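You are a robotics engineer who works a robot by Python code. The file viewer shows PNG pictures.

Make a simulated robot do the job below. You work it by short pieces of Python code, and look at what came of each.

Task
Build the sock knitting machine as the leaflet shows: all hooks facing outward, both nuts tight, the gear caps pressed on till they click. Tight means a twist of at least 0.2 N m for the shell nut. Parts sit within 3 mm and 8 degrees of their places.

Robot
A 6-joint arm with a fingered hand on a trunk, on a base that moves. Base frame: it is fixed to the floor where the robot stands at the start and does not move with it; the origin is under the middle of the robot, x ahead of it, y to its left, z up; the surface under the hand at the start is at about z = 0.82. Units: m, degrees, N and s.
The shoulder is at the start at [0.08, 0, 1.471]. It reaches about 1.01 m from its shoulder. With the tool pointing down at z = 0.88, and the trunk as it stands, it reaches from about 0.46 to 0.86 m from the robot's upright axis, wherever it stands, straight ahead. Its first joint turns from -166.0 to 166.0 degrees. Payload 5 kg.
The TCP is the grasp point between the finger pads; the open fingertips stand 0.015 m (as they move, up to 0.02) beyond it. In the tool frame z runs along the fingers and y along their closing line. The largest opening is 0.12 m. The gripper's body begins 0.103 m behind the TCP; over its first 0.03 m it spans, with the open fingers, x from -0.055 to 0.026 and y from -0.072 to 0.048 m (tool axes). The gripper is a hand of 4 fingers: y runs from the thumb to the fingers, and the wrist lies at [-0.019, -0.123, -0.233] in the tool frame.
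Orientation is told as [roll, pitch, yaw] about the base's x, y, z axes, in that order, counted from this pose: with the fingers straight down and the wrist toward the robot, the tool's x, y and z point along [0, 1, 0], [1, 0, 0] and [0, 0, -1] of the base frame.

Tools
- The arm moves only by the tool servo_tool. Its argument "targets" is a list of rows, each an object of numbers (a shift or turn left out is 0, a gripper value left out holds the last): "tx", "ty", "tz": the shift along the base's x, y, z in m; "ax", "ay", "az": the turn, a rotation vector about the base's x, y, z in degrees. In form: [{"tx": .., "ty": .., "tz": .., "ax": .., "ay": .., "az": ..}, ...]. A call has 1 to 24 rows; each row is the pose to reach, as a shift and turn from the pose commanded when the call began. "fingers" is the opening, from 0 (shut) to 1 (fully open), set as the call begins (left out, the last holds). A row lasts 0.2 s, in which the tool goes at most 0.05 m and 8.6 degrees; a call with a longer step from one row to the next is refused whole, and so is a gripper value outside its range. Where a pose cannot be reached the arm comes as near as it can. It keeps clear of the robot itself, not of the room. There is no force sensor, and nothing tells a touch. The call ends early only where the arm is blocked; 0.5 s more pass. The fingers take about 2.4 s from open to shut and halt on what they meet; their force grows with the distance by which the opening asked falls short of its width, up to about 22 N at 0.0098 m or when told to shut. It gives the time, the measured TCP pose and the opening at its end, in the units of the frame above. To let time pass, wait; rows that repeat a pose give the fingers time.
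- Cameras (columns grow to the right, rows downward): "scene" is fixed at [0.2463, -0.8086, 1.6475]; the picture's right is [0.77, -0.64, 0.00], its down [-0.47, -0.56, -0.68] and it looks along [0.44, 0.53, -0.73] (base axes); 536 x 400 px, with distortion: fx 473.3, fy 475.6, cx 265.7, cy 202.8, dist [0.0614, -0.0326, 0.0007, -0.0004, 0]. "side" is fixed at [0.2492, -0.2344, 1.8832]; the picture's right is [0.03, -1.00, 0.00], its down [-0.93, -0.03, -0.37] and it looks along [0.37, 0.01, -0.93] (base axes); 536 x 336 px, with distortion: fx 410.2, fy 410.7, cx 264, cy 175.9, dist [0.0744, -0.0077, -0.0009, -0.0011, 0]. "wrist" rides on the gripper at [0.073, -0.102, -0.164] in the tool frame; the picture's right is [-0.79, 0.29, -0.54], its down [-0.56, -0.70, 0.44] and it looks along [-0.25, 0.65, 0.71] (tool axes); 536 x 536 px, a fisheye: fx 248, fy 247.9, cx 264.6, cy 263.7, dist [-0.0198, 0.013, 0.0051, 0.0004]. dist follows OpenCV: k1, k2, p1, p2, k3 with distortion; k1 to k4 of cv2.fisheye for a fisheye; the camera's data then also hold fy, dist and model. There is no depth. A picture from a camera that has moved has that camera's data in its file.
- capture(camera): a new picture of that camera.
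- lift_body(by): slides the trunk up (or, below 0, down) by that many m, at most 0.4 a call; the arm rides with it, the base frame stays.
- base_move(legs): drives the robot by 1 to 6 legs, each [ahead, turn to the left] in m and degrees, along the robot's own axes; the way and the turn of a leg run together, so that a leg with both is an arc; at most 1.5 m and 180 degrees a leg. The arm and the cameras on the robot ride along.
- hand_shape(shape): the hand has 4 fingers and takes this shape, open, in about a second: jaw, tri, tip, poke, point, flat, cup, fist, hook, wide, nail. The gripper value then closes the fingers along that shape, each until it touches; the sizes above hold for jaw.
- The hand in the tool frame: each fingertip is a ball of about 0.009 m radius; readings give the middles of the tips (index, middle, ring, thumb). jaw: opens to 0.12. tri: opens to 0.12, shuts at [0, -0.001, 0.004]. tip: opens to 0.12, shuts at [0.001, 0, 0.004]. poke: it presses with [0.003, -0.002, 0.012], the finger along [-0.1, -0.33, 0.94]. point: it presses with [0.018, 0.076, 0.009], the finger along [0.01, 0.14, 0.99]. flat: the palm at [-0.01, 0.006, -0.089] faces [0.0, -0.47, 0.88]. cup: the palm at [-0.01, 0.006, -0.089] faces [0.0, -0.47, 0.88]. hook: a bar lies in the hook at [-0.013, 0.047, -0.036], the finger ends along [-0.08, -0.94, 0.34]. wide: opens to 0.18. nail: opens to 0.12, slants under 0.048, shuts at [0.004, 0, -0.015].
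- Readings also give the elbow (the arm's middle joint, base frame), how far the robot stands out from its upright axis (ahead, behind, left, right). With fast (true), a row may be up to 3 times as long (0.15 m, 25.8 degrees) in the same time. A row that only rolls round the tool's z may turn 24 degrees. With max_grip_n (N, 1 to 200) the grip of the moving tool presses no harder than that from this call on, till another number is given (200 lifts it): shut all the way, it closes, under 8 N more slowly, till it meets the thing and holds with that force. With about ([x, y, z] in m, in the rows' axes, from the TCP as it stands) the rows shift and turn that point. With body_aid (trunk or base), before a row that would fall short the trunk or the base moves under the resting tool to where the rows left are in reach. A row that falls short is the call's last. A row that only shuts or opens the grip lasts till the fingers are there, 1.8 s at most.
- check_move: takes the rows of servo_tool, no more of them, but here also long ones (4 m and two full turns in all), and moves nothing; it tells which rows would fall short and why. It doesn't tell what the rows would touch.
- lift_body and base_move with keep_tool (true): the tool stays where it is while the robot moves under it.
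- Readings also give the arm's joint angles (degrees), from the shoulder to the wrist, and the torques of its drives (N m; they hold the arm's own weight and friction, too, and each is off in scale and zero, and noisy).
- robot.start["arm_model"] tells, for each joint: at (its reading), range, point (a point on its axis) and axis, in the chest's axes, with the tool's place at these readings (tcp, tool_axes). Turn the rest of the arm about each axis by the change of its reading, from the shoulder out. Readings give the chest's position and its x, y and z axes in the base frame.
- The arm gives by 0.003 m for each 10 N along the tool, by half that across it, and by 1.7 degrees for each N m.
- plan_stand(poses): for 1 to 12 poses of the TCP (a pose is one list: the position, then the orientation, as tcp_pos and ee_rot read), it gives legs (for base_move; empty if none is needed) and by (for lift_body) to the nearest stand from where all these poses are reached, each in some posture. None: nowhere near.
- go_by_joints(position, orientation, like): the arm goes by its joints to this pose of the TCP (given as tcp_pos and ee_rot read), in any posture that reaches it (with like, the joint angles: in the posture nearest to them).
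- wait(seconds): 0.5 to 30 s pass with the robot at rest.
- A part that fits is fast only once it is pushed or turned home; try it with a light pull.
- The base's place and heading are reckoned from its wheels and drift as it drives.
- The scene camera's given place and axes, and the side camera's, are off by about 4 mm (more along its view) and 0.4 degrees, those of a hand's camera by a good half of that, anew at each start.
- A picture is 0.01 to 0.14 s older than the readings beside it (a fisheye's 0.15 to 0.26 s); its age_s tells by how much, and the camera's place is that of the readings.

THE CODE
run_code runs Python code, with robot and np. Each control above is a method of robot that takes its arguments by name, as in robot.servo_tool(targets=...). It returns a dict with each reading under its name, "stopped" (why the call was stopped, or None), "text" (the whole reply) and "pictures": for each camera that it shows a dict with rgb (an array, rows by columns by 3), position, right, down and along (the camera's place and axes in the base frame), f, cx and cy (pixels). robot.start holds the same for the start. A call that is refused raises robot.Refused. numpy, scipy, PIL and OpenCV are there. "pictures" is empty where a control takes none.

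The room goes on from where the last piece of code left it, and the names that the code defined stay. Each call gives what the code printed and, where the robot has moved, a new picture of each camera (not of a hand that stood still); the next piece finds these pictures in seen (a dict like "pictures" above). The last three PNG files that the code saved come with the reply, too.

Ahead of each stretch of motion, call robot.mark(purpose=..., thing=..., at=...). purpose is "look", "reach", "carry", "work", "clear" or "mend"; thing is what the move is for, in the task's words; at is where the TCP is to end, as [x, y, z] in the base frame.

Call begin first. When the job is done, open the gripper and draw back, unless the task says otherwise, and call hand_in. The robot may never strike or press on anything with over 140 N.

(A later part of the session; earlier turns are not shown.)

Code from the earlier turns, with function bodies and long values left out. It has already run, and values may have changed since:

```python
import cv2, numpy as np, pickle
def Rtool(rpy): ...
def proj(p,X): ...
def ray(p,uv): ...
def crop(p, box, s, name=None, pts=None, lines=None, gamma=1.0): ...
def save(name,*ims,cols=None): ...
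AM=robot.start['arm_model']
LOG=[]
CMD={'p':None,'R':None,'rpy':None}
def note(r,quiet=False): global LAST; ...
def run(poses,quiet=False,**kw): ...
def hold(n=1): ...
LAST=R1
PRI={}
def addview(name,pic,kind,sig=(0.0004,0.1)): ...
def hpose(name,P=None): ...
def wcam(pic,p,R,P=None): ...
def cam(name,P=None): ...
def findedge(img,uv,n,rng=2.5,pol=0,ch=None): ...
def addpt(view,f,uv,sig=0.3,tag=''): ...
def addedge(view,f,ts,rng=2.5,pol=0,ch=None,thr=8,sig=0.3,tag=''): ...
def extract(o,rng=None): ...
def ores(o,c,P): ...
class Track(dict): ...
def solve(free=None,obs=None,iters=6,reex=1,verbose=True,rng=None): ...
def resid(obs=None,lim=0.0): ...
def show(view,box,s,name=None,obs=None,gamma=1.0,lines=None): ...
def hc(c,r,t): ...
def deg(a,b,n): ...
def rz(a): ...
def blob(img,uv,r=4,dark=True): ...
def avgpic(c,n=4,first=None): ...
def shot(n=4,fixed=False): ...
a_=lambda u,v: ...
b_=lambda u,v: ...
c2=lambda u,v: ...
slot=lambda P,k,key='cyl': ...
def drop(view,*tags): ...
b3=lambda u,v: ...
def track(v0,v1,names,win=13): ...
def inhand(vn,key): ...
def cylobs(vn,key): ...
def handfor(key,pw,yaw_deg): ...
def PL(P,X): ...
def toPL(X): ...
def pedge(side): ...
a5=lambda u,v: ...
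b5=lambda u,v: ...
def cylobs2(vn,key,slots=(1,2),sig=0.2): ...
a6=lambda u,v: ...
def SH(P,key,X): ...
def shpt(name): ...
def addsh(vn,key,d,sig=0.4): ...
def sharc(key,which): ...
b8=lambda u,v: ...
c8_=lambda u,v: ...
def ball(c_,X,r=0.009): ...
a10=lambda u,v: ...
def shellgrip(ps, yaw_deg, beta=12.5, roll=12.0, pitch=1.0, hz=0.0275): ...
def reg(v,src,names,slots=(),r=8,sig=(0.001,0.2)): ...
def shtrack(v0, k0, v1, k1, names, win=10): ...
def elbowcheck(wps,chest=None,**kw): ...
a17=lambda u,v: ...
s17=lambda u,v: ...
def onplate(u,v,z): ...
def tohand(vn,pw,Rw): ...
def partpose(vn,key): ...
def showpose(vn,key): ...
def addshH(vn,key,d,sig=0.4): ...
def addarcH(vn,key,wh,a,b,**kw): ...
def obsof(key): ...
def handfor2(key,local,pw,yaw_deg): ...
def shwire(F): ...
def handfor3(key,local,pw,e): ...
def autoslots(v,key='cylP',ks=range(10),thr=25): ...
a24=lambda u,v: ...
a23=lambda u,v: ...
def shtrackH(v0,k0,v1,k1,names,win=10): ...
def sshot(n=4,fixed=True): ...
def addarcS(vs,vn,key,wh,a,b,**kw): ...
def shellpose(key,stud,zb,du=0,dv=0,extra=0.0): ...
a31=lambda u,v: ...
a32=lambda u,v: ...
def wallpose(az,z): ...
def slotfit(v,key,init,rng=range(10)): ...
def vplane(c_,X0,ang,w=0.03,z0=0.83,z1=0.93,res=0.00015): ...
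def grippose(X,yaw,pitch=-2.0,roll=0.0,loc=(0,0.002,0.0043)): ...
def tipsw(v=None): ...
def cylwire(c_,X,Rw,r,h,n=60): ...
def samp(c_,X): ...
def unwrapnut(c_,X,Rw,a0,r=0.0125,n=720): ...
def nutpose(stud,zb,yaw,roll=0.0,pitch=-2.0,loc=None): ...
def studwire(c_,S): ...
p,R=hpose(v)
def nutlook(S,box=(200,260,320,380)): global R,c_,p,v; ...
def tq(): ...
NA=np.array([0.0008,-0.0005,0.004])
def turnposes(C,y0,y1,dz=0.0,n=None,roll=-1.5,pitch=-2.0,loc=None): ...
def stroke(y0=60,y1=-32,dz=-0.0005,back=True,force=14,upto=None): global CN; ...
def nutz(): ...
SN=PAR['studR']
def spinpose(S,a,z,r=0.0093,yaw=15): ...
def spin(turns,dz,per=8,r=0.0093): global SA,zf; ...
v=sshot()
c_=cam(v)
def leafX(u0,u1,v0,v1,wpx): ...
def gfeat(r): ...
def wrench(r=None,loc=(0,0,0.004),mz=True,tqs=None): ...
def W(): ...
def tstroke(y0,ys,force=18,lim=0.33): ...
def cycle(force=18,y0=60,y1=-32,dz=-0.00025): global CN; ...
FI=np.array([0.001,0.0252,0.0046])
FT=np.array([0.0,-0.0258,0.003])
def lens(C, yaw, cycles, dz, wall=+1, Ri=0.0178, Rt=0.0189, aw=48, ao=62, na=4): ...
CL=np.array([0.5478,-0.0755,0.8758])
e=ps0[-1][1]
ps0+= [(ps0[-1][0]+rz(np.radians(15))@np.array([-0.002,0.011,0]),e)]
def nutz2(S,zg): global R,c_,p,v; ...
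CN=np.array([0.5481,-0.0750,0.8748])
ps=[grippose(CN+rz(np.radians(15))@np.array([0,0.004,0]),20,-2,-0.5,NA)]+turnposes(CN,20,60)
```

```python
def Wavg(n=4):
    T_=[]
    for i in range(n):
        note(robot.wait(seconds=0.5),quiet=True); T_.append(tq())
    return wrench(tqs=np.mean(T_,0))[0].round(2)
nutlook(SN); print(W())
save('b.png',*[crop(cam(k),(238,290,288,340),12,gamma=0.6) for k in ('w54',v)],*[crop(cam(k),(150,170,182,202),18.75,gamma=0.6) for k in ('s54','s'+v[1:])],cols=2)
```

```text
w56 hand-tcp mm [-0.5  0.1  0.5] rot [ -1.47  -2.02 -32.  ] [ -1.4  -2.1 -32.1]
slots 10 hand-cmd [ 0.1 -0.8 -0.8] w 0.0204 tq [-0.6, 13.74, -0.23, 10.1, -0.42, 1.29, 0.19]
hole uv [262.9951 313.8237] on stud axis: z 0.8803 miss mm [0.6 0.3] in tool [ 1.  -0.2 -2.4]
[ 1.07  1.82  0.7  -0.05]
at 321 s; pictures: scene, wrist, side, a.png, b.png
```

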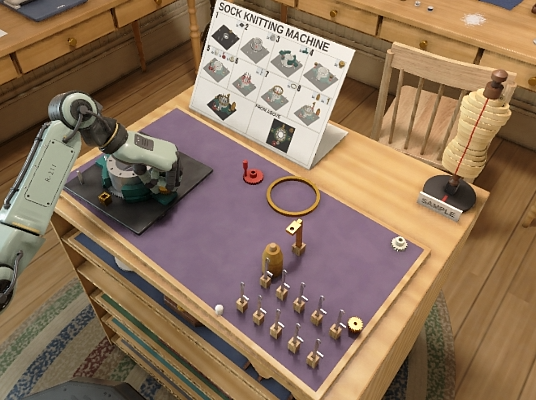

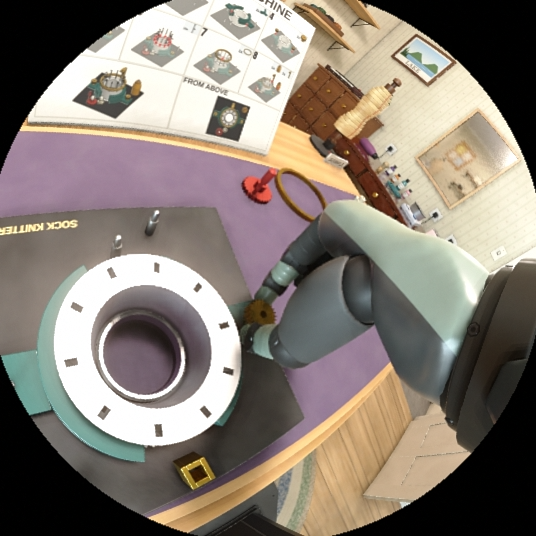

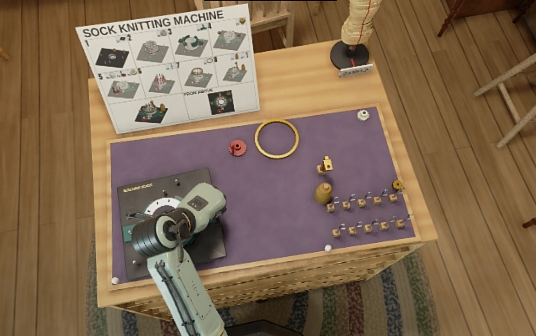

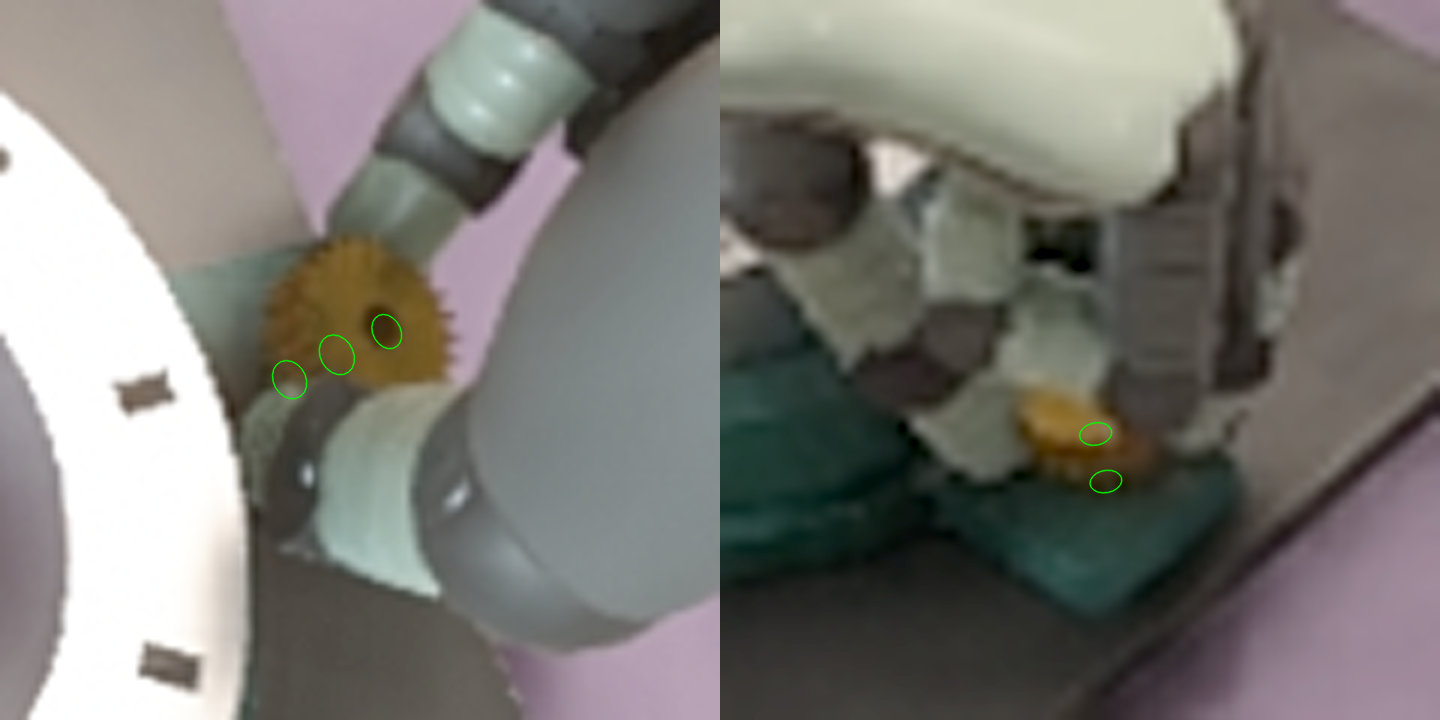

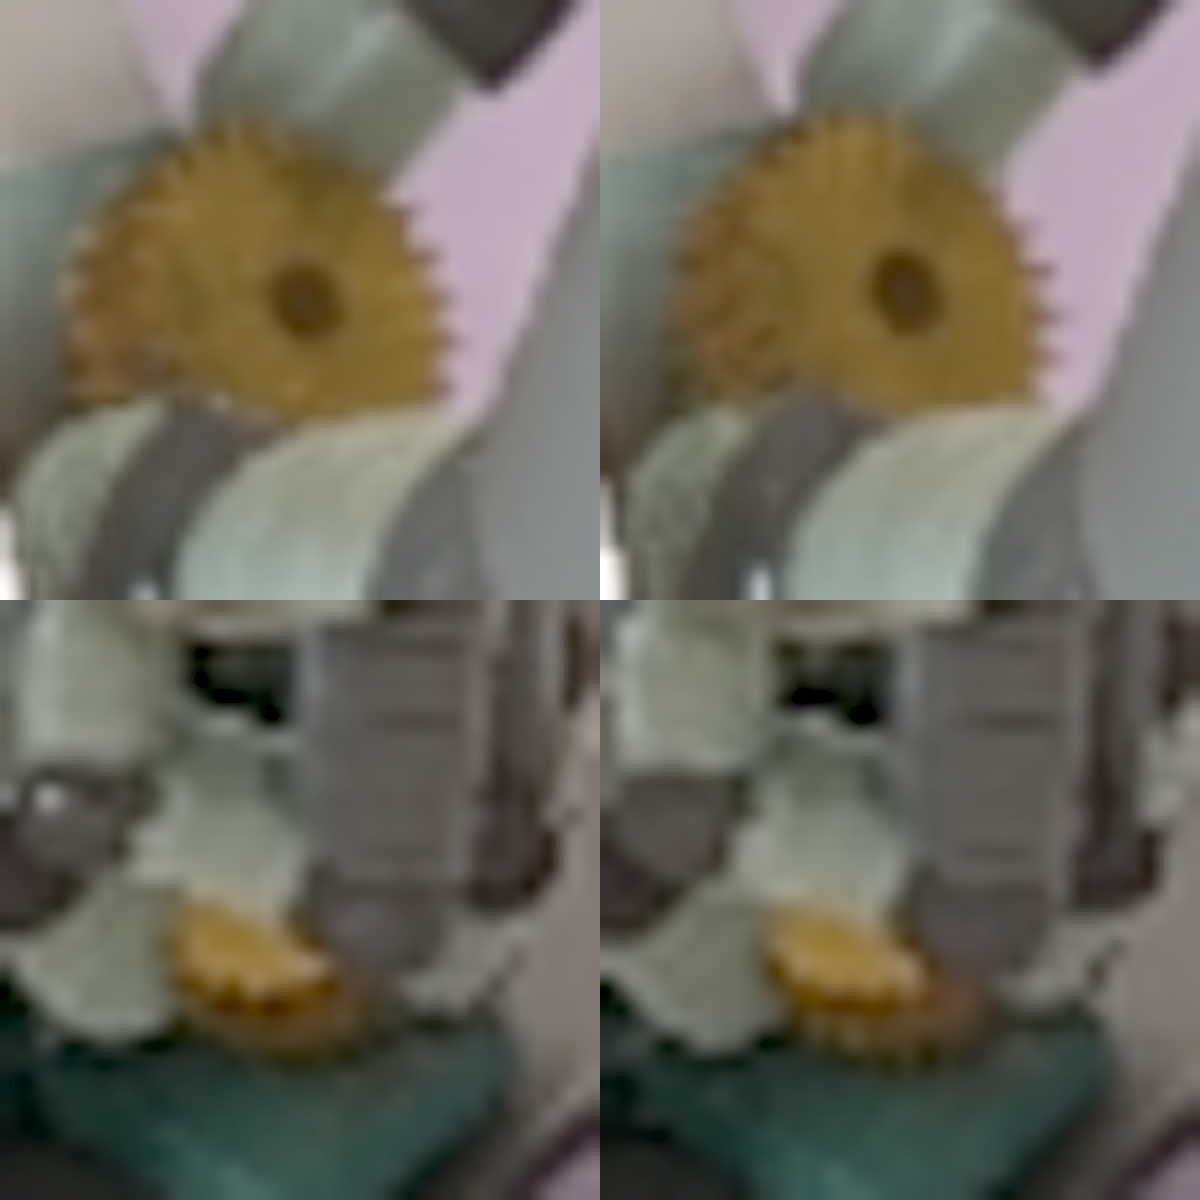

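```python
def eased(C,y0,y1,fr,dz=0.0,roll=-1.0,pitch=-2.0):
    return [grippose(C+[0,0,dz*t],y0+(y1-y0)*t,pitch,roll,NA) for t in fr]
FB=[0.0,0.04,0.17,0.36,0.58,0.79,0.94,1.0]
FP=[0.0,0.03,0.12,0.26,0.42,0.58,0.74,0.87,0.96,1.0]
def qcycle(force=16,y0=60,y1=-32,dz=-0.000255,roll=-1.0):
    global CN
    run(eased(CN,CMD['rpy'][2],y0,FB,roll=roll),quiet=True,fingers=0.28,fast=True); a=(LAST['grip_width'],W())
    run(eased(CN,y0,y1,FP,dz,roll=roll),quiet=True,fingers=0.0,max_grip_n=force,fast=True); CN=CN+[0,0,dz]; w=W()
    print('t',LAST['time_s'],'back',a[0],a[1],'end',LAST['ee_rot'][2],LAST['grip_width'],w); return w[3]
CN=CN+[0,-0.0003,-0.0003]
for i in range(4):
    if qcycle()<-0.17: break
nutlook(SN); print(W())
```

```text
t 325.9 back 0.0334 [-0.89 -0.73  1.02 -0.04] end -32.2 0.0211 [-0.82 -0.29  0.1   0.06]
t 332.3 back 0.0342 [ 0.4   0.61 -1.23 -0.03] end -32.3 0.0178 [-1.53  0.42  1.9  -0.03]
t 338.6 back 0.031 [ 0.86  0.95 -2.13 -0.08] end -31.9 0.0186 [-1.14 -0.72  0.28 -0.04]
t 345.0 back 0.0322 [-0.23 -0.37  0.01 -0.07] end -32.2 0.0203 [-4.41  0.71  3.9  -0.02]
w57 hand-tcp mm [ 0.2 -0.8 -0.1] rot [ -0.73  -2.18 -32.23] [ -0.6  -2.4 -32.2]
slots 10 hand-cmd [ 1.1 -1.2 -1. ] w 0.0202 tq [-0.7, 12.45, -0.25, 10.65, -0.47, 0.3, 0.03]
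hole uv [262.713  314.7545] on stud axis: z 0.8793 miss mm [0.6 0.3] in tool [ 1.2 -1.4 -2.8]
[-4.03  1.09  3.43 -0.07]
at 345 s; pictures: scene, wrist, side, a.png
```

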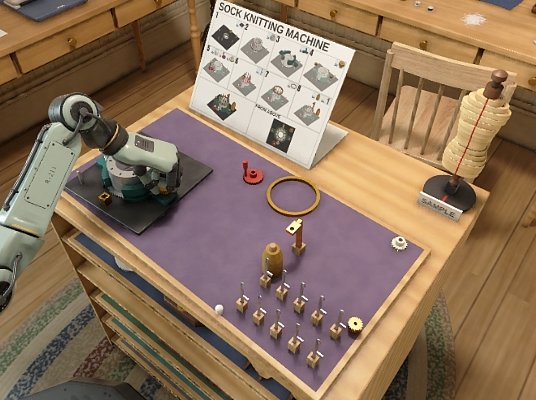

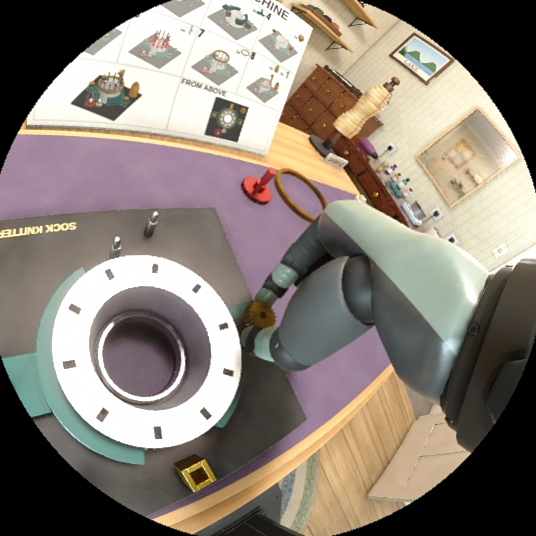

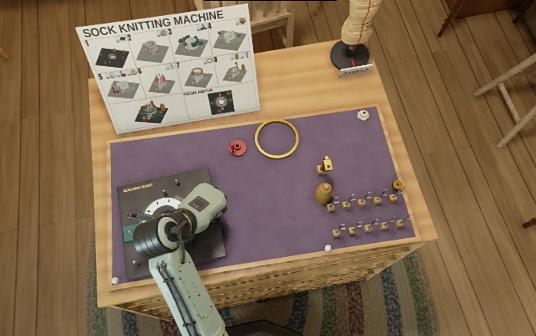

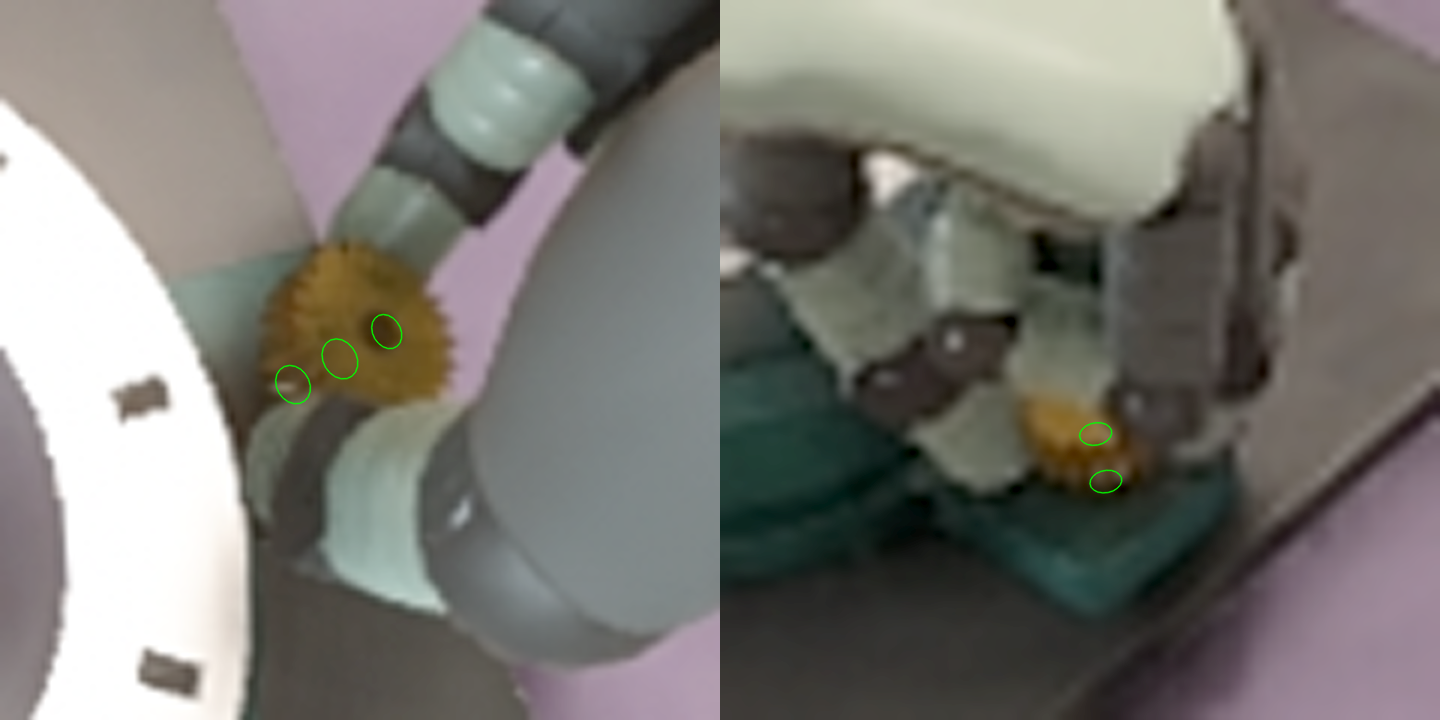

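```python
for i in range(8):
    if qcycle()<-0.17: break
nutlook(SN); print(W(),CN)
```

```text
t 351.8 back 0.0351 [ 0.29  0.88 -2.14 -0.04] end -32.2 0.0203 [-0.51  8.41  5.35 -0.18]
w58 hand-tcp mm [-0.1  1.  -1.6] rot [ -0.83  -2.48 -32.3 ] [ -0.9  -2.6 -32.4]
slots 10 hand-cmd [-0.9 -4.4 -0.8] w 0.0203 tq [-3.53, 16.98, -0.12, 10.69, 0.58, 2.36, 0.6]
hole uv [259.4979 312.4905] on stud axis: z 0.8796 miss mm [0.4 0.2] in tool [ 4.8 -1.5 -3.4]
[ 2.67  8.04  2.83 -0.23] [ 0.5481 -0.0753  0.8732]
at 352 s; pictures: scene, wrist, side, a.png
```

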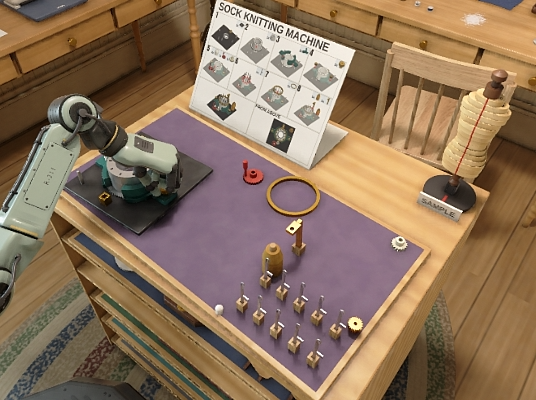

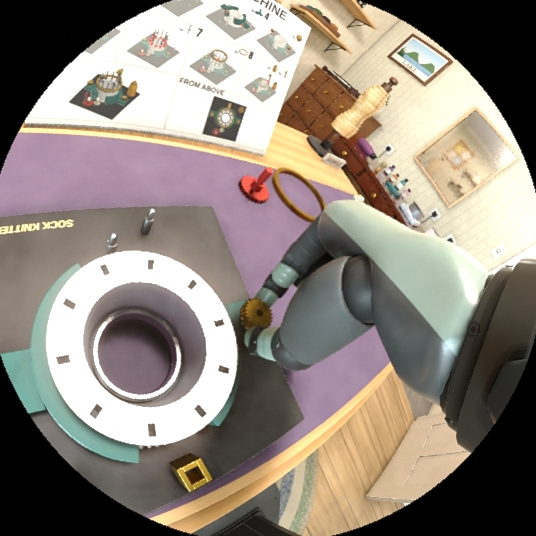

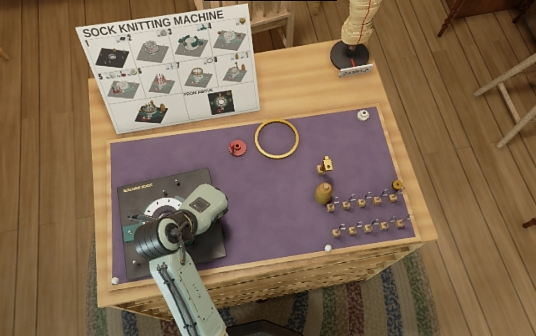

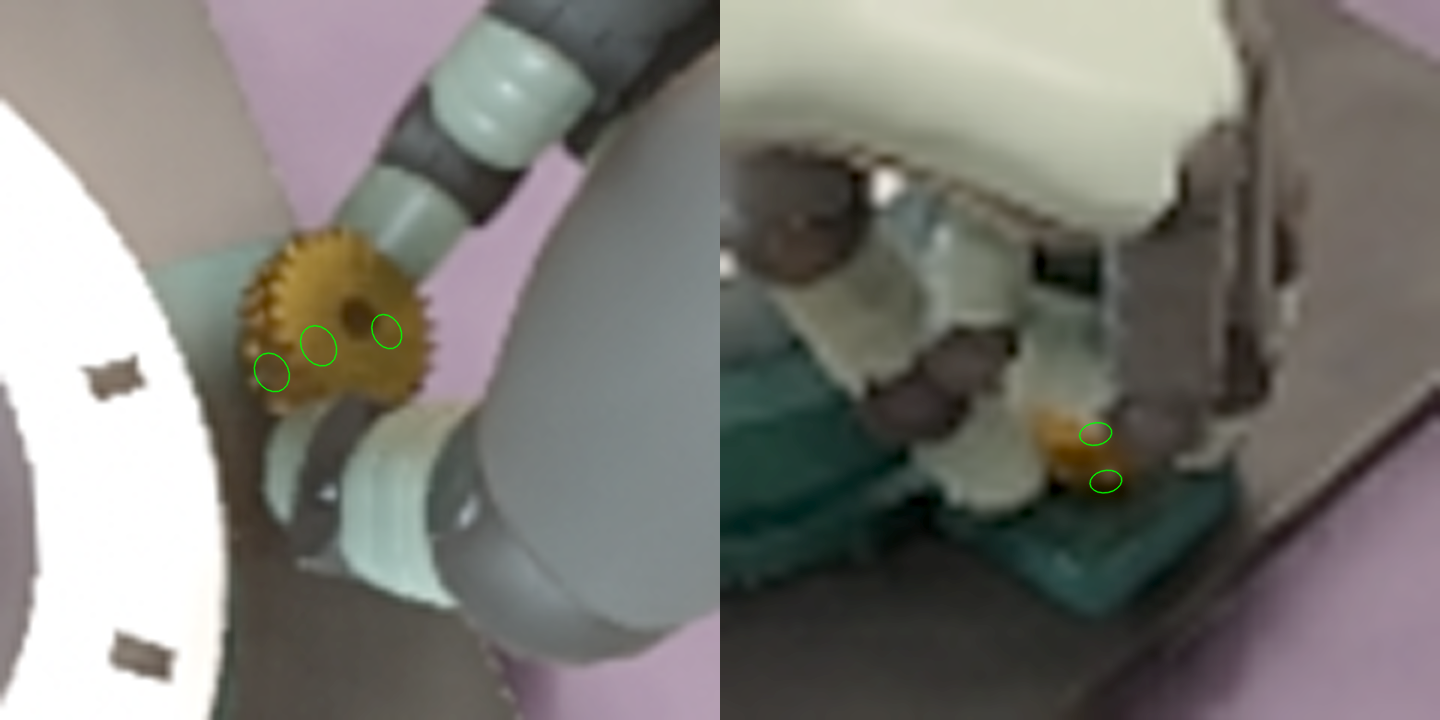

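```python
CN=np.array([0.5480,-0.0753,0.8745])
run(eased(CN,-32,30,[0,0.06,0.2,0.33,0.46,0.59,0.72,0.85,0.95,1.0]),quiet=True,fingers=0.28); print(W())
run(hold(2),quiet=True,fingers=0.0,max_grip_n=200); print('grip',LAST['grip_width'],W())
y=30
for y1 in (16,8,0,-8):
    run(turnposes(CN,y,y1,roll=-1.0,n=3 if y==30 else 2),quiet=True); y=y1; w=W(); print(y1,LAST['grip_width'],w,LAST['fingertips'][0],LAST['fingertips'][3])
    if w[3]<-0.34: break
print(Wavg(2))
```

```text
[-0.32 -0.07  0.32 -0.09]
grip 0.022 [-0.74 -0.    0.55  0.05]
16 0.0214 [-1.   -2.44  2.97 -0.01] [0.001, 0.0177, 0.0033] [-0.0029, -0.0201, 0.0036]
8 0.0208 [-1.94 -1.14  3.33 -0.2 ] [0.0017, 0.0184, 0.0038] [-0.0029, -0.0201, 0.0036]
0 0.0194 [-3.18  7.44  5.38 -0.29] [0.0018, 0.0182, 0.0052] [-0.0013, -0.0188, 0.0028]
-8 0.0191 [-0.97  7.13  6.51 -0.29] [0.0018, 0.0182, 0.0052] [-0.0031, -0.0175, 0.0029]
[-1.6   8.04  5.15 -0.26]
at 362 s; pictures: scene, wrist, side
```

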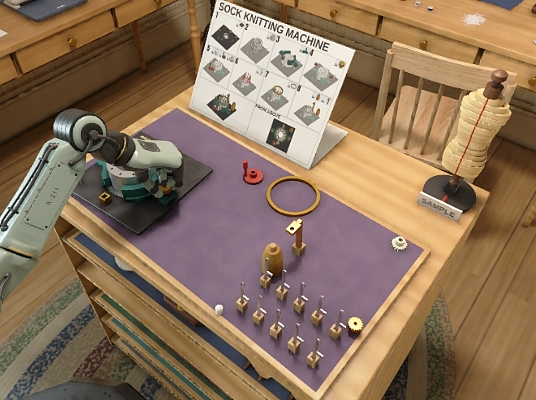

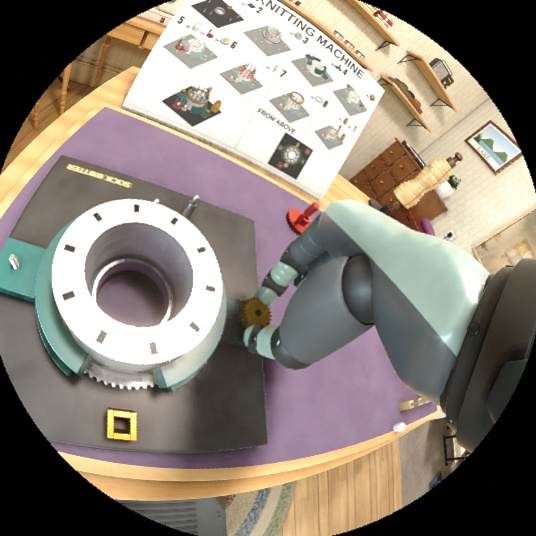

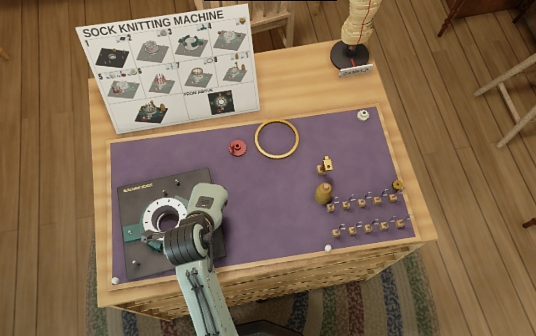

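```python
def Tavg(n):
    T_=[]
    for i in range(n):
        note(robot.wait(seconds=0.5),quiet=True); T_.append(tq())
    return np.array(T_)
Ta=Tavg(6); ra=LAST; print(Ta.mean(0),Ta.std(0)); wa=wrench(ra,loc=(0.004,-0.001,0.004),tqs=Ta.mean(0))[0]
robot.mark(purpose='clear',thing='first nut',at=[0.55,-0.08,0.94])
run(hold(1),quiet=True,fingers=0.34)
Tb=Tavg(4); print(Tb.mean(0)); wb_=wrench(loc=(0.004,-0.001,0.004),tqs=Tb.mean(0))[0]; print(wa,wb_,wa-wb_)
nutz2(SN,0.8795)
```

```text
[-5.76   14.31   -0.2067 11.8533  1.5083  2.2183  0.7167] [0.1889 0.2058 0.1123 0.145  0.0546 0.0445 0.0298]
[ 0.2475 10.715  -0.1475 10.3825 -0.2825  1.0975  0.0525]
[-0.8738  8.9419  4.8058 -0.2957] [-0.4021 -0.0002  0.2967 -0.0059] [-0.4716  8.9421  4.5091 -0.2897]
w59 hand-tcp mm [ 0.  -0.6 -1.5] rot [-0.86 -2.04 -8.09] [-0.8 -2.1 -8.1]
z 0.8794 miss [0. 0.]
z 0.8823 miss [ 1.8 -0.8]
hand-cmd [ 0.3 -1.1 -0.7] slots 10
at 370 s; pictures: scene, wrist, side, a.png
```

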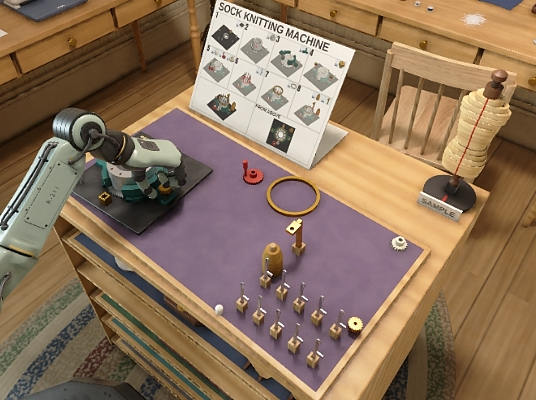

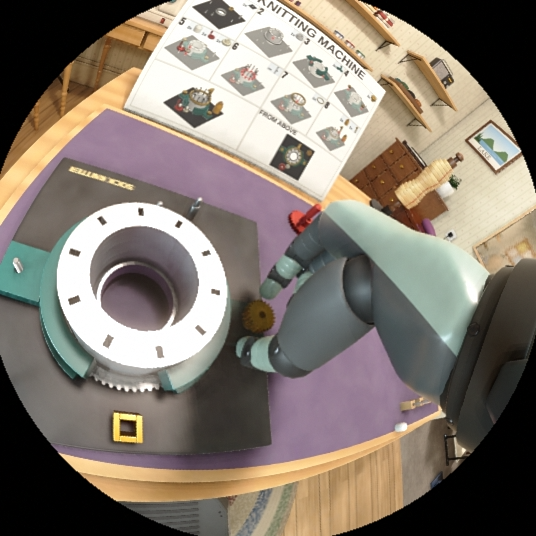

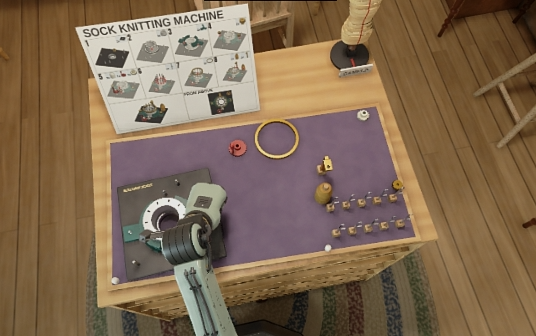

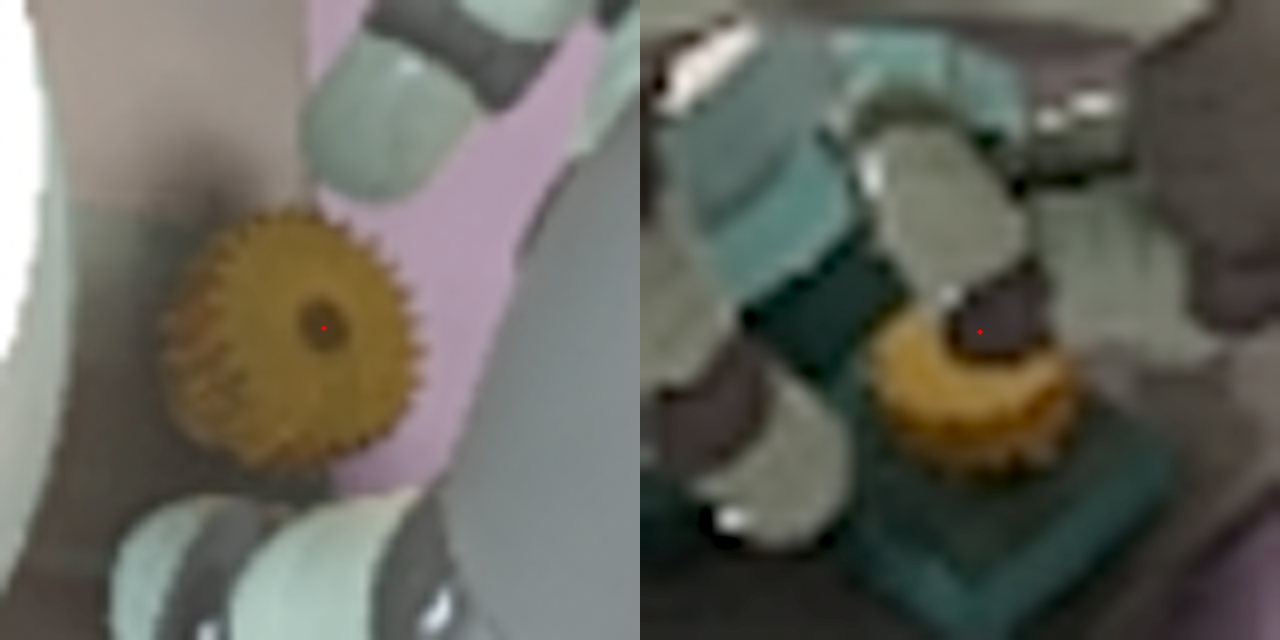

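```python
D=[]
for r in LOG:
    if 197<r['time_s']<346 and r['grip_width']<0.025:
        w=wrench(r,loc=(0.0005,-0.0005,0.004))[0]; F=Rtool(r['ee_rot']).T@w[:3]; D.append(np.r_[F,w[3],r['ee_rot'][2]<50])
for r in LOG:
    if 226.5<r['time_s']<232.5:
        w=wrench(r,loc=np.array(r['fingertips'][0])+[0,0,0.009])[0]; F=Rtool(r['ee_rot']).T@w[:3]; print('finger',F.round(1),w[3].round(3)); D.append(np.r_[F,w[3],0])
D=np.array(D); A_=np.c_[D[:,:3],D[:,4],np.ones(len(D))]; x,res_,*_=np.linalg.lstsq(A_,D[:,3],rcond=None); sd=np.sqrt(res_[0]/len(D)*np.diag(np.linalg.inv(A_.T@A_)))
print(len(D),x,sd)
Ft=Rtool(ra['ee_rot']).T@(wa-wb_)[:3]; print(Ft,'cross-talk',Ft@x[:3])
print(AM)
```

```text
finger [0.3 0.4 4.4] 0.027
finger [4.1 5.7 4.9] 0.011
finger [3.7 7.  5.5] -0.037
46 [-0.0081  0.0031  0.0007 -0.0168 -0.0146] [0.0046 0.0045 0.0033 0.0141 0.0088]
[ 8.7083 -1.5372 -4.7242] cross-talk -0.07873800399179798
{'at': [17.91, 16.16, 0.0, 122.82, 10.94, -103.1, -11.93], 'range': [[-164.0, 164.0], [-66.0, 124.0], [0.0, 0.0], [2.0, 147.0], [-164.0, 164.0], [-115.0, 115.0], [-172.0, 172.0]], 'point': [[0.0799, 0.0001, 0.1051], [0.0799, 0.0001, 0.0001], [0.1122, -0.0104, -0.1172], [0.2231, -0.0462, -0.3802], [0.3188, -0.0772, -0.3235], [0.4631, -0.1238, -0.1491], [0.5053, -0.1238, -0.205]], 'axis': [[0.0001, 0.0, -1.0], [-0.3075, -0.9515, 0.0], [0.0, 0.0, 0.0], [-0.3075, -0.9515, 0.0], [0.6244, -0.2018, 0.7546], [-0.1656, -0.9783, -0.1246], [0.6019, -0.0002, -0.7986]], 'slides': [False, False, False, False, False, False, False], 'tcp': [0.5861, -0.1044, -0.3821], 'tool_axes': [[0.0005, 1.0, 0.0001], [1.0, -0.0005, 0.0001], [0.0001, 0.0001, -1.0]]}
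at 370 s; pictures: none, as the robot has not moved
```

```python
robot.mark(purpose='work',thing='first nut',at=CMD['p'].round(4).tolist())
NA=np.array([-0.0015,-0.0005,0.004]); CN=np.array([0.5478,-0.0750,0.8742])
run(eased(CN,-8,32,[0.1,0.3,0.5,0.7,0.9,1.0]),quiet=True,fingers=0.3); print(W())
run(hold(1),quiet=True,fingers=0.0,max_grip_n=200); print('grip',LAST['grip_width'],W())
def WT(n=2):
    T_=np.r_[[tq()],Tavg(n-1)] if n>1 else np.array([tq()]); w=wrench(loc=(0.0005,-0.0005,0.004),tqs=T_.mean(0))[0]; return np.r_[Rtool(LAST['ee_rot']).T@w[:3],w[3]].round(2)
y=32
for y1 in (12,4,-4):
    run(turnposes(CN,y,y1,roll=-1.0,n=4 if y==32 else 2),quiet=True); y=y1; w=WT(2); print(y1,LAST['grip_width'],w,LAST['fingertips'][0],LAST['fingertips'][3],((np.array(LAST['tcp_pos'])-CMD['p'])*1e3).round(1))
nutlook(SN); print(WT(3))
```

```text
[-0.24  0.02 -0.42 -0.08]
grip 0.0198 [ 0.57 -2.17  2.7   0.06]
12 0.0186 [-1.89 -0.22 -0.23 -0.13] [0.0006, 0.0168, 0.0038] [-0.0034, -0.0203, 0.0032] [-0.  -0.5  0.4]
4 0.0102 [-11.26  -7.66  -0.94   0.11] [0.004, 0.0091, 0.0025] [0.01, 0.0031, -0.0033] [3.6 6.6 0.9]
-4 0.0005 [-12.68  -5.35   5.03   0.03] [0.003, 0.0127, 0.0056] [0.0119, 0.0037, 0.0] [4.3 5.2 2.6]
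w60 hand-tcp mm [ 0.1  0.5 -0.9] rot [-0.55 -2.77 -4.16] [-0.4 -3.  -4.1]
slots 10 hand-cmd [6.2 4.8 2.1] w 0.0026 tq [6.25, 1.15, -0.18, 8.09, -1.74, -2.19, -0.76]
hole uv [271.4068 317.5662] on stud axis: z 0.8889 miss mm [2.8 3.3] in tool [-4.2 -3.  -8.7]
[-10.92  -9.25   3.52   0.11]
at 379 s; pictures: scene, wrist, side, a.png
```

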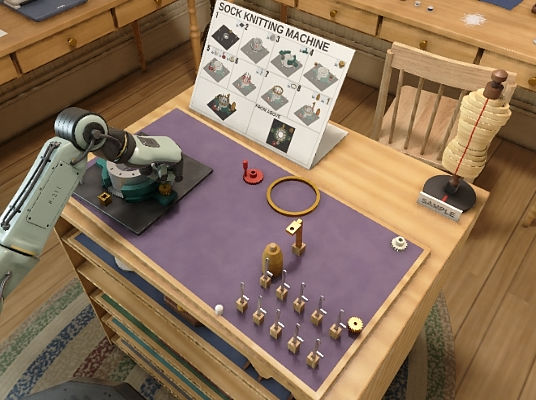

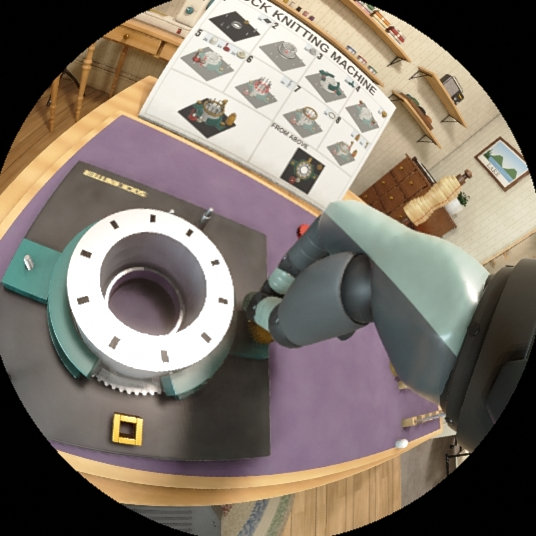

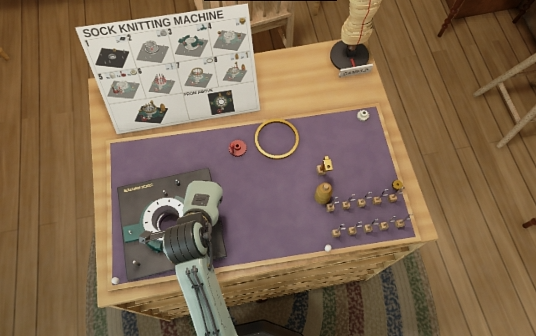

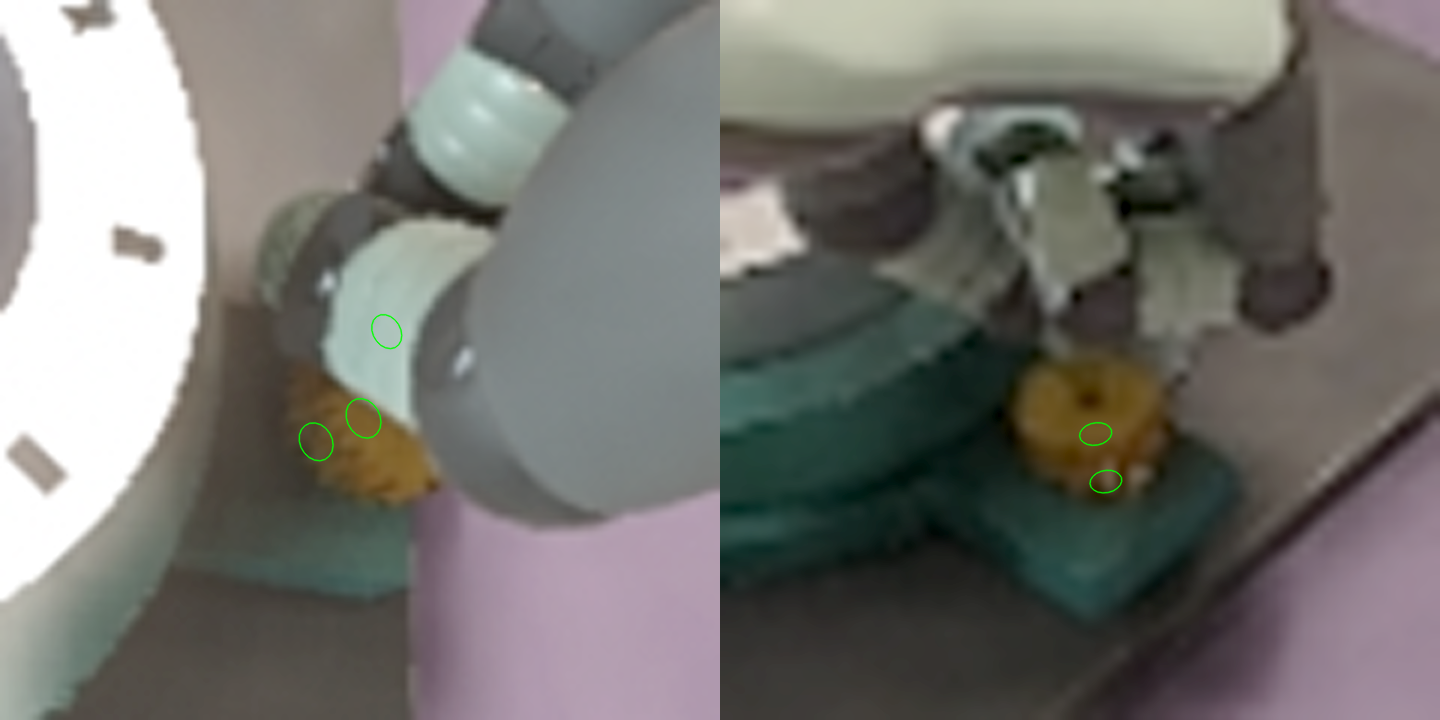

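```python
robot.mark(purpose='mend',thing='first nut',at=(CMD['p']+[0.007,0.003,0.025]).round(4).tolist())
e=CMD['rpy'].copy(); P0=CMD['p'].copy()
run([(P0+[0.005,0.003,0.002],e),(P0+[0.009,0.004,0.007],e),(P0+[0.010,0.002,0.016],e),(P0+[0.008,0.0,0.026],e)],max_grip_n=8); print(W(),LAST['fingertips'])
for r in LOG:
    if r['shape'] in('tri','jaw') : print(r['time_s'],r['shape'],r['tcp_pos'],r['grip_width'],r['fingertips'])
```

```text
] 0.0101 [[0.0115, 0.0152, 0.0046], [-0.0116, 0.0152, 0.0052], [-0.033, -0.0057, -0.0772], [-0.0001, -0.0142, 0.0029]]
102.2 tri [0.7523, 0.1399, 0.899] 0.009 [[0.0112, 0.0146, 0.0047], [-0.0109, 0.0138, 0.0042], [-0.033, -0.0057, -0.0772], [0.0007, -0.013, 0.0035]]
106.0 tri [0.5745, 0.1504, 0.8958] 0.0105 [[0.0113, 0.0141, 0.0037], [-0.0109, 0.0138, 0.0042], [-0.0333, -0.0057, -0.0776], [-0.0001, -0.0136, 0.0035]]
107.1 tri [0.5743, 0.1507, 0.892] 0.0105 [[0.0113, 0.0141, 0.0037], [-0.0109, 0.0138, 0.0042], [-0.0333, -0.0057, -0.0776], [-0.0001, -0.0136, 0.0035]]
107.9 tri [0.5733, 0.1485, 0.8823] 0.0104 [[0.0113, 0.0141, 0.0037], [-0.011, 0.0124, 0.0043], [-0.0333, -0.0057, -0.0776], [-0.0001, -0.0136, 0.0035]]
109.4 tri [0.5725, 0.1487, 0.881] 0.035 [[0.0116, 0.0267, 0.0051], [-0.011, 0.0246, 0.0043], [-0.0328, -0.0083, -0.066], [-0.0006, -0.0272, 0.003]]
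113.3 tri [0.5546, 0.1777, 0.8861] 0.0558 [[0.0109, 0.037, 0.0046], [-0.0111, 0.0371, 0.0051], [-0.0328, -0.0083, -0.066], [0.0003, -0.0382, 0.0026]]
114.6 tri [0.554, 0.178, 0.8544] 0.0558 [[0.0109, 0.037, 0.0046], [-0.0111, 0.0371, 0.0051], [-0.0328, -0.0083, -0.066], [0.0003, -0.0382, 0.0026]]
116.8 tri [0.5541, 0.1779, 0.8547] 0.0338 [[0.0105, 0.0243, 0.0044], [-0.0105, 0.0259, 0.0041], [-0.0333, -0.0073, -0.0763], [0.0, -0.0281, 0.0029]]
117.9 tri [0.5548, 0.1791, 0.8665] 0.0335 [[0.0105, 0.0243, 0.0044], [-0.0106, 0.0257, 0.0051], [-0.0329, -0.0048, -0.0767], [-0.0012, -0.0282, 0.0026]]
118.4 tri [0.5549, 0.1791, 0.8663] 0.0335 [[0.0105, 0.0243, 0.0044], [-0.0106, 0.0257, 0.0051], [-0.0329, -0.0048, -0.0767], [-0.0012, -0.0282, 0.0026]]
120.4 tri [0.4964, 0.1131, 0.8813] 0.0336 [[0.0105, 0.0243, 0.0044], [-0.0106, 0.0257, 0.0051], [-0.0329, -0.0048, -0.0767], [0.0019, -0.0266, 0.0034]]
120.9 tri [0.4964, 0.1134, 0.8813] 0.0332 [[0.0105, 0.0243, 0.0044], [-0.0106, 0.0257, 0.0051], [-0.0329, -0.0048, -0.0767], [-0.0002, -0.0288, 0.0025]]
122.2 tri [0.4986, 0.1128, 0.8692] 0.0332 [[0.0105, 0.0243, 0.0044], [-0.0106, 0.0257, 0.0051], [-0.0329, -0.0048, -0.0767], [-0.0002, -0.0288, 0.0025]]
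122.7 tri [0.4987, 0.1129, 0.8696] 0.0332 [[0.0105, 0.0243, 0.0044], [-0.0106, 0.0257, 0.0051], [-0.0329, -0.0048, -0.0767], [-0.0002, -0.0288, 0.0025]]
123.8 tri [0.4995, 0.1126, 0.8615] 0.0333 [[0.0105, 0.0243, 0.0044], [-0.0106, 0.0257, 0.0051], [-0.0329, -0.0048, -0.0767], [-0.0002, -0.0288, 0.0025]]
125.4 tri [0.4994, 0.1126, 0.8615] 0.0531 [[0.0111, 0.0349, 0.0051], [-0.011, 0.0353, 0.0049], [-0.0325, -0.0074, -0.0662], [0.0001, -0.0368, 0.0042]]
125.9 tri [0.4994, 0.1126, 0.8615] 0.0531 [[0.0111, 0.0349, 0.0051], [-0.011, 0.0353, 0.0049], [-0.0332, -0.009, -0.065], [0.0001, -0.0368, 0.0042]]
129.0 tri [0.7404, 0.0004, 0.8628] 0.0503 [[0.0115, 0.034, 0.005], [-0.0109, 0.0339, 0.0036], [-0.0332, -0.0085, -0.0658], [-0.0009, -0.0348, 0.0045]]
129.5 tri [0.7402, 0.0006, 0.8628] 0.0503 [[0.0115, 0.034, 0.005], [-0.0109, 0.0339, 0.0036], [-0.0332, -0.0085, -0.0658], [-0.0009, -0.0348, 0.0045]]
132.4 tri [0.74, 0.0005, 0.8626] 0.0069 [[0.0104, 0.0134, 0.0046], [-0.0111, 0.0129, 0.0046], [-0.0335, -0.0073, -0.0751], [0.0008, -0.0124, 0.0026]]
135.7 tri [0.6258, -0.0666, 0.891] 0.0075 [[0.0112, 0.0128, 0.0038], [-0.0118, 0.0129, 0.0038], [-0.0329, -0.0051, -0.0766], [0.0002, -0.0113, 0.0032]]
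136.2 tri [0.6257, -0.0666, 0.8913] 0.0075 [[0.0112, 0.0128, 0.0038], [-0.0118, 0.0129, 0.0038], [-0.0329, -0.0051, -0.0766], [0.0002, -0.0113, 0.0032]]
137.6 tri [0.6252, -0.0666, 0.8761] 0.0078 [[0.0112, 0.0128, 0.0038], [-0.0118, 0.0129, 0.0038], [-0.0329, -0.0051, -0.0766], [-0.0009, -0.0117, 0.0036]]
139.2 tri [0.6254, -0.0671, 0.8742] 0.031 [[0.0107, 0.0241, 0.0039], [-0.011, 0.0254, 0.0047], [-0.0327, -0.0073, -0.0661], [0.0006, -0.0267, 0.004]]
142.6 tri [0.633, -0.0992, 0.8851] 0.0532 [[0.0109, 0.037, 0.0053], [-0.0123, 0.0367, 0.0054], [-0.0327, -0.0073, -0.0661], [0.0002, -0.0385, 0.0039]]
143.1 tri [0.633, -0.0993, 0.8855] 0.0532 [[0.0109, 0.037, 0.0053], [-0.0123, 0.0367, 0.0054], [-0.0327, -0.0073, -0.0661], [0.0002, -0.0385, 0.0039]]
144.3 tri [0.6331, -0.1005, 0.8529] 0.0532 [[0.0109, 0.037, 0.0053], [-0.0123, 0.0367, 0.0054], [-0.0327, -0.0073, -0.0661], [0.0002, -0.0385, 0.0039]]
146.6 tri [0.6329, -0.1003, 0.8527] 0.0343 [[0.0112, 0.0274, 0.0056], [-0.0122, 0.0276, 0.0046], [-0.0322, -0.0056, -0.0767], [-0.0003, -0.0257, 0.0025]]
147.9 tri [0.6329, -0.102, 0.886] 0.0343 [[0.0112, 0.0274, 0.0056], [-0.0122, 0.0276, 0.0046], [-0.0337, -0.0052, -0.0764], [-0.0003, -0.0257, 0.0025]]
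148.4 tri [0.6331, -0.102, 0.8859] 0.0343 [[0.0112, 0.0274, 0.0056], [-0.0122, 0.0276, 0.0046], [-0.0337, -0.0052, -0.0764], [-0.0003, -0.0257, 0.0025]]
150.5 tri [0.5478, -0.0735, 0.8802] 0.0343 [[0.0112, 0.0274, 0.0056], [-0.0122, 0.0276, 0.0046], [-0.0337, -0.0052, -0.0764], [-0.0003, -0.0257, 0.0025]]
151.0 tri [0.5476, -0.0731, 0.8805] 0.0343 [[0.0112, 0.0274, 0.0056], [-0.0122, 0.0276, 0.0046], [-0.0337, -0.0052, -0.0764], [-0.0003, -0.0257, 0.0025]]
152.0 tri [0.5468, -0.0734, 0.8687] 0.0343 [[0.0112, 0.0274, 0.0056], [-0.0122, 0.0276, 0.0046], [-0.0337, -0.0052, -0.0764], [-0.0003, -0.0257, 0.0025]]
152.5 tri [0.5467, -0.0734, 0.8688] 0.0343 [[0.0112, 0.0274, 0.0056], [-0.0122, 0.0276, 0.0046], [-0.0337, -0.0052, -0.0764], [-0.0003, -0.0257, 0.0025]]
153.7 tri [0.5464, -0.0725, 0.8605] 0.0343 [[0.0112, 0.0274, 0.0056], [-0.0122, 0.0276, 0.0046], [-0.0337, -0.0052, -0.0764], [-0.0003, -0.0257, 0.0025]]
155.4 tri [0.5457, -0.0728, 0.8615] 0.0522 [[0.0117, 0.034, 0.0051], [-0.0113, 0.0364, 0.0055], [-0.0331, -0.0078, -0.0654], [0.0, -0.0356, 0.0032]]
157.9 tri [0.5641, 0.025, 0.9005] 0.0419 [[0.0104, 0.0295, 0.004], [-0.0114, 0.0297, 0.0043], [-0.0328, -0.0077, -0.0655], [0.0008, -0.0296, 0.0032]]
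158.4 tri [0.5641, 0.025, 0.901] 0.0419 [[0.0104, 0.0295, 0.004], [-0.0114, 0.0297, 0.0043], [-0.0328, -0.0077, -0.0655], [0.0008, -0.0296, 0.0032]]
161.3 tri [0.5644, 0.025, 0.9008] 0.0163 [[0.0104, 0.016, 0.005], [-0.0112, 0.0168, 0.0035], [-0.0332, -0.0053, -0.0771], [0.0003, -0.0156, 0.0029]]
162.4 tri [0.5651, 0.0265, 0.9006] 0.0158 [[0.0104, 0.016, 0.005], [-0.0112, 0.0168, 0.0035], [-0.0329, -0.0049, -0.0781], [0.0003, -0.0156, 0.0029]]
162.9 tri [0.5645, 0.0265, 0.9014] 0.0164 [[0.0121, 0.0154, 0.0052], [-0.0123, 0.0162, 0.0045], [-0.0329, -0.0049, -0.0781], [0.0002, -0.0146, 0.003]]
164.3 tri [0.5601, 0.0372, 0.9018] 0.0164 [[0.0121, 0.0154, 0.0052], [-0.0123, 0.0162, 0.0045], [-0.0329, -0.0049, -0.0781], [-0.001, -0.0147, 0.0032]]
165.9 tri [0.5606, 0.0391, 0.9003] 0.0381 [[0.0123, 0.0278, 0.0048], [-0.0116, 0.0281, 0.0052], [-0.033, -0.0081, -0.0658], [0.0005, -0.0286, 0.0035]]
166.4 tri [0.5606, 0.039, 0.9003] 0.0374 [[0.0123, 0.0278, 0.0048], [-0.0116, 0.0281, 0.0052], [-0.033, -0.0081, -0.0658], [0.0005, -0.0286, 0.0035]]
170.1 tri [0.8401, -0.3954, 0.9695] 0.0423 [[0.0116, 0.0305, 0.0058], [-0.0129, 0.0307, 0.0058], [-0.033, -0.0081, -0.0658], [-0.0001, -0.0317, 0.0038]]
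171.7 tri [0.8383, -0.3951, 0.8799] 0.0423 [[0.0116, 0.0305, 0.0058], [-0.0129, 0.0307, 0.0058], [-0.033, -0.0081, -0.0658], [-0.0001, -0.0317, 0.0038]]
172.2 tri [0.8384, -0.3951, 0.8794] 0.0423 [[0.0116, 0.0305, 0.0058], [-0.0129, 0.0307, 0.0058], [-0.033, -0.0081, -0.0658], [-0.0001, -0.0317, 0.0038]]
173.5 tri [0.8391, -0.3941, 0.8548] 0.0423 [[0.0116, 0.0305, 0.0058], [-0.0129, 0.0307, 0.0058], [-0.033, -0.0081, -0.0658], [-0.0001, -0.0317, 0.0038]]
174.0 tri [0.839, -0.3941, 0.8549] 0.0423 [[0.0116, 0.0305, 0.0058], [-0.0129, 0.0307, 0.0058], [-0.033, -0.0081, -0.0658], [-0.0001, -0.0317, 0.0038]]
176.3 tri [0.839, -0.3941, 0.8547] 0.0186 [[0.0107, 0.0171, 0.0054], [-0.0109, 0.0176, 0.0035], [-0.0331, -0.0067, -0.0771], [0.0002, -0.0179, 0.003]]
177.8 tri [0.8388, -0.3948, 0.885] 0.0136 [[0.0103, 0.0101, 0.0018], [-0.0113, 0.0096, 0.0026], [-0.0323, -0.0057, -0.0783], [0.0002, -0.0029, -0.001]]
178.3 tri [0.8389, -0.3948, 0.8849] 0.0012 [[0.0112, 0.0098, 0.0035], [-0.0116, 0.0079, 0.0046], [-0.034, -0.0085, -0.0651], [0.0, -0.0103, 0.0036]]
at 380 s; pictures: scene, wrist, side
```

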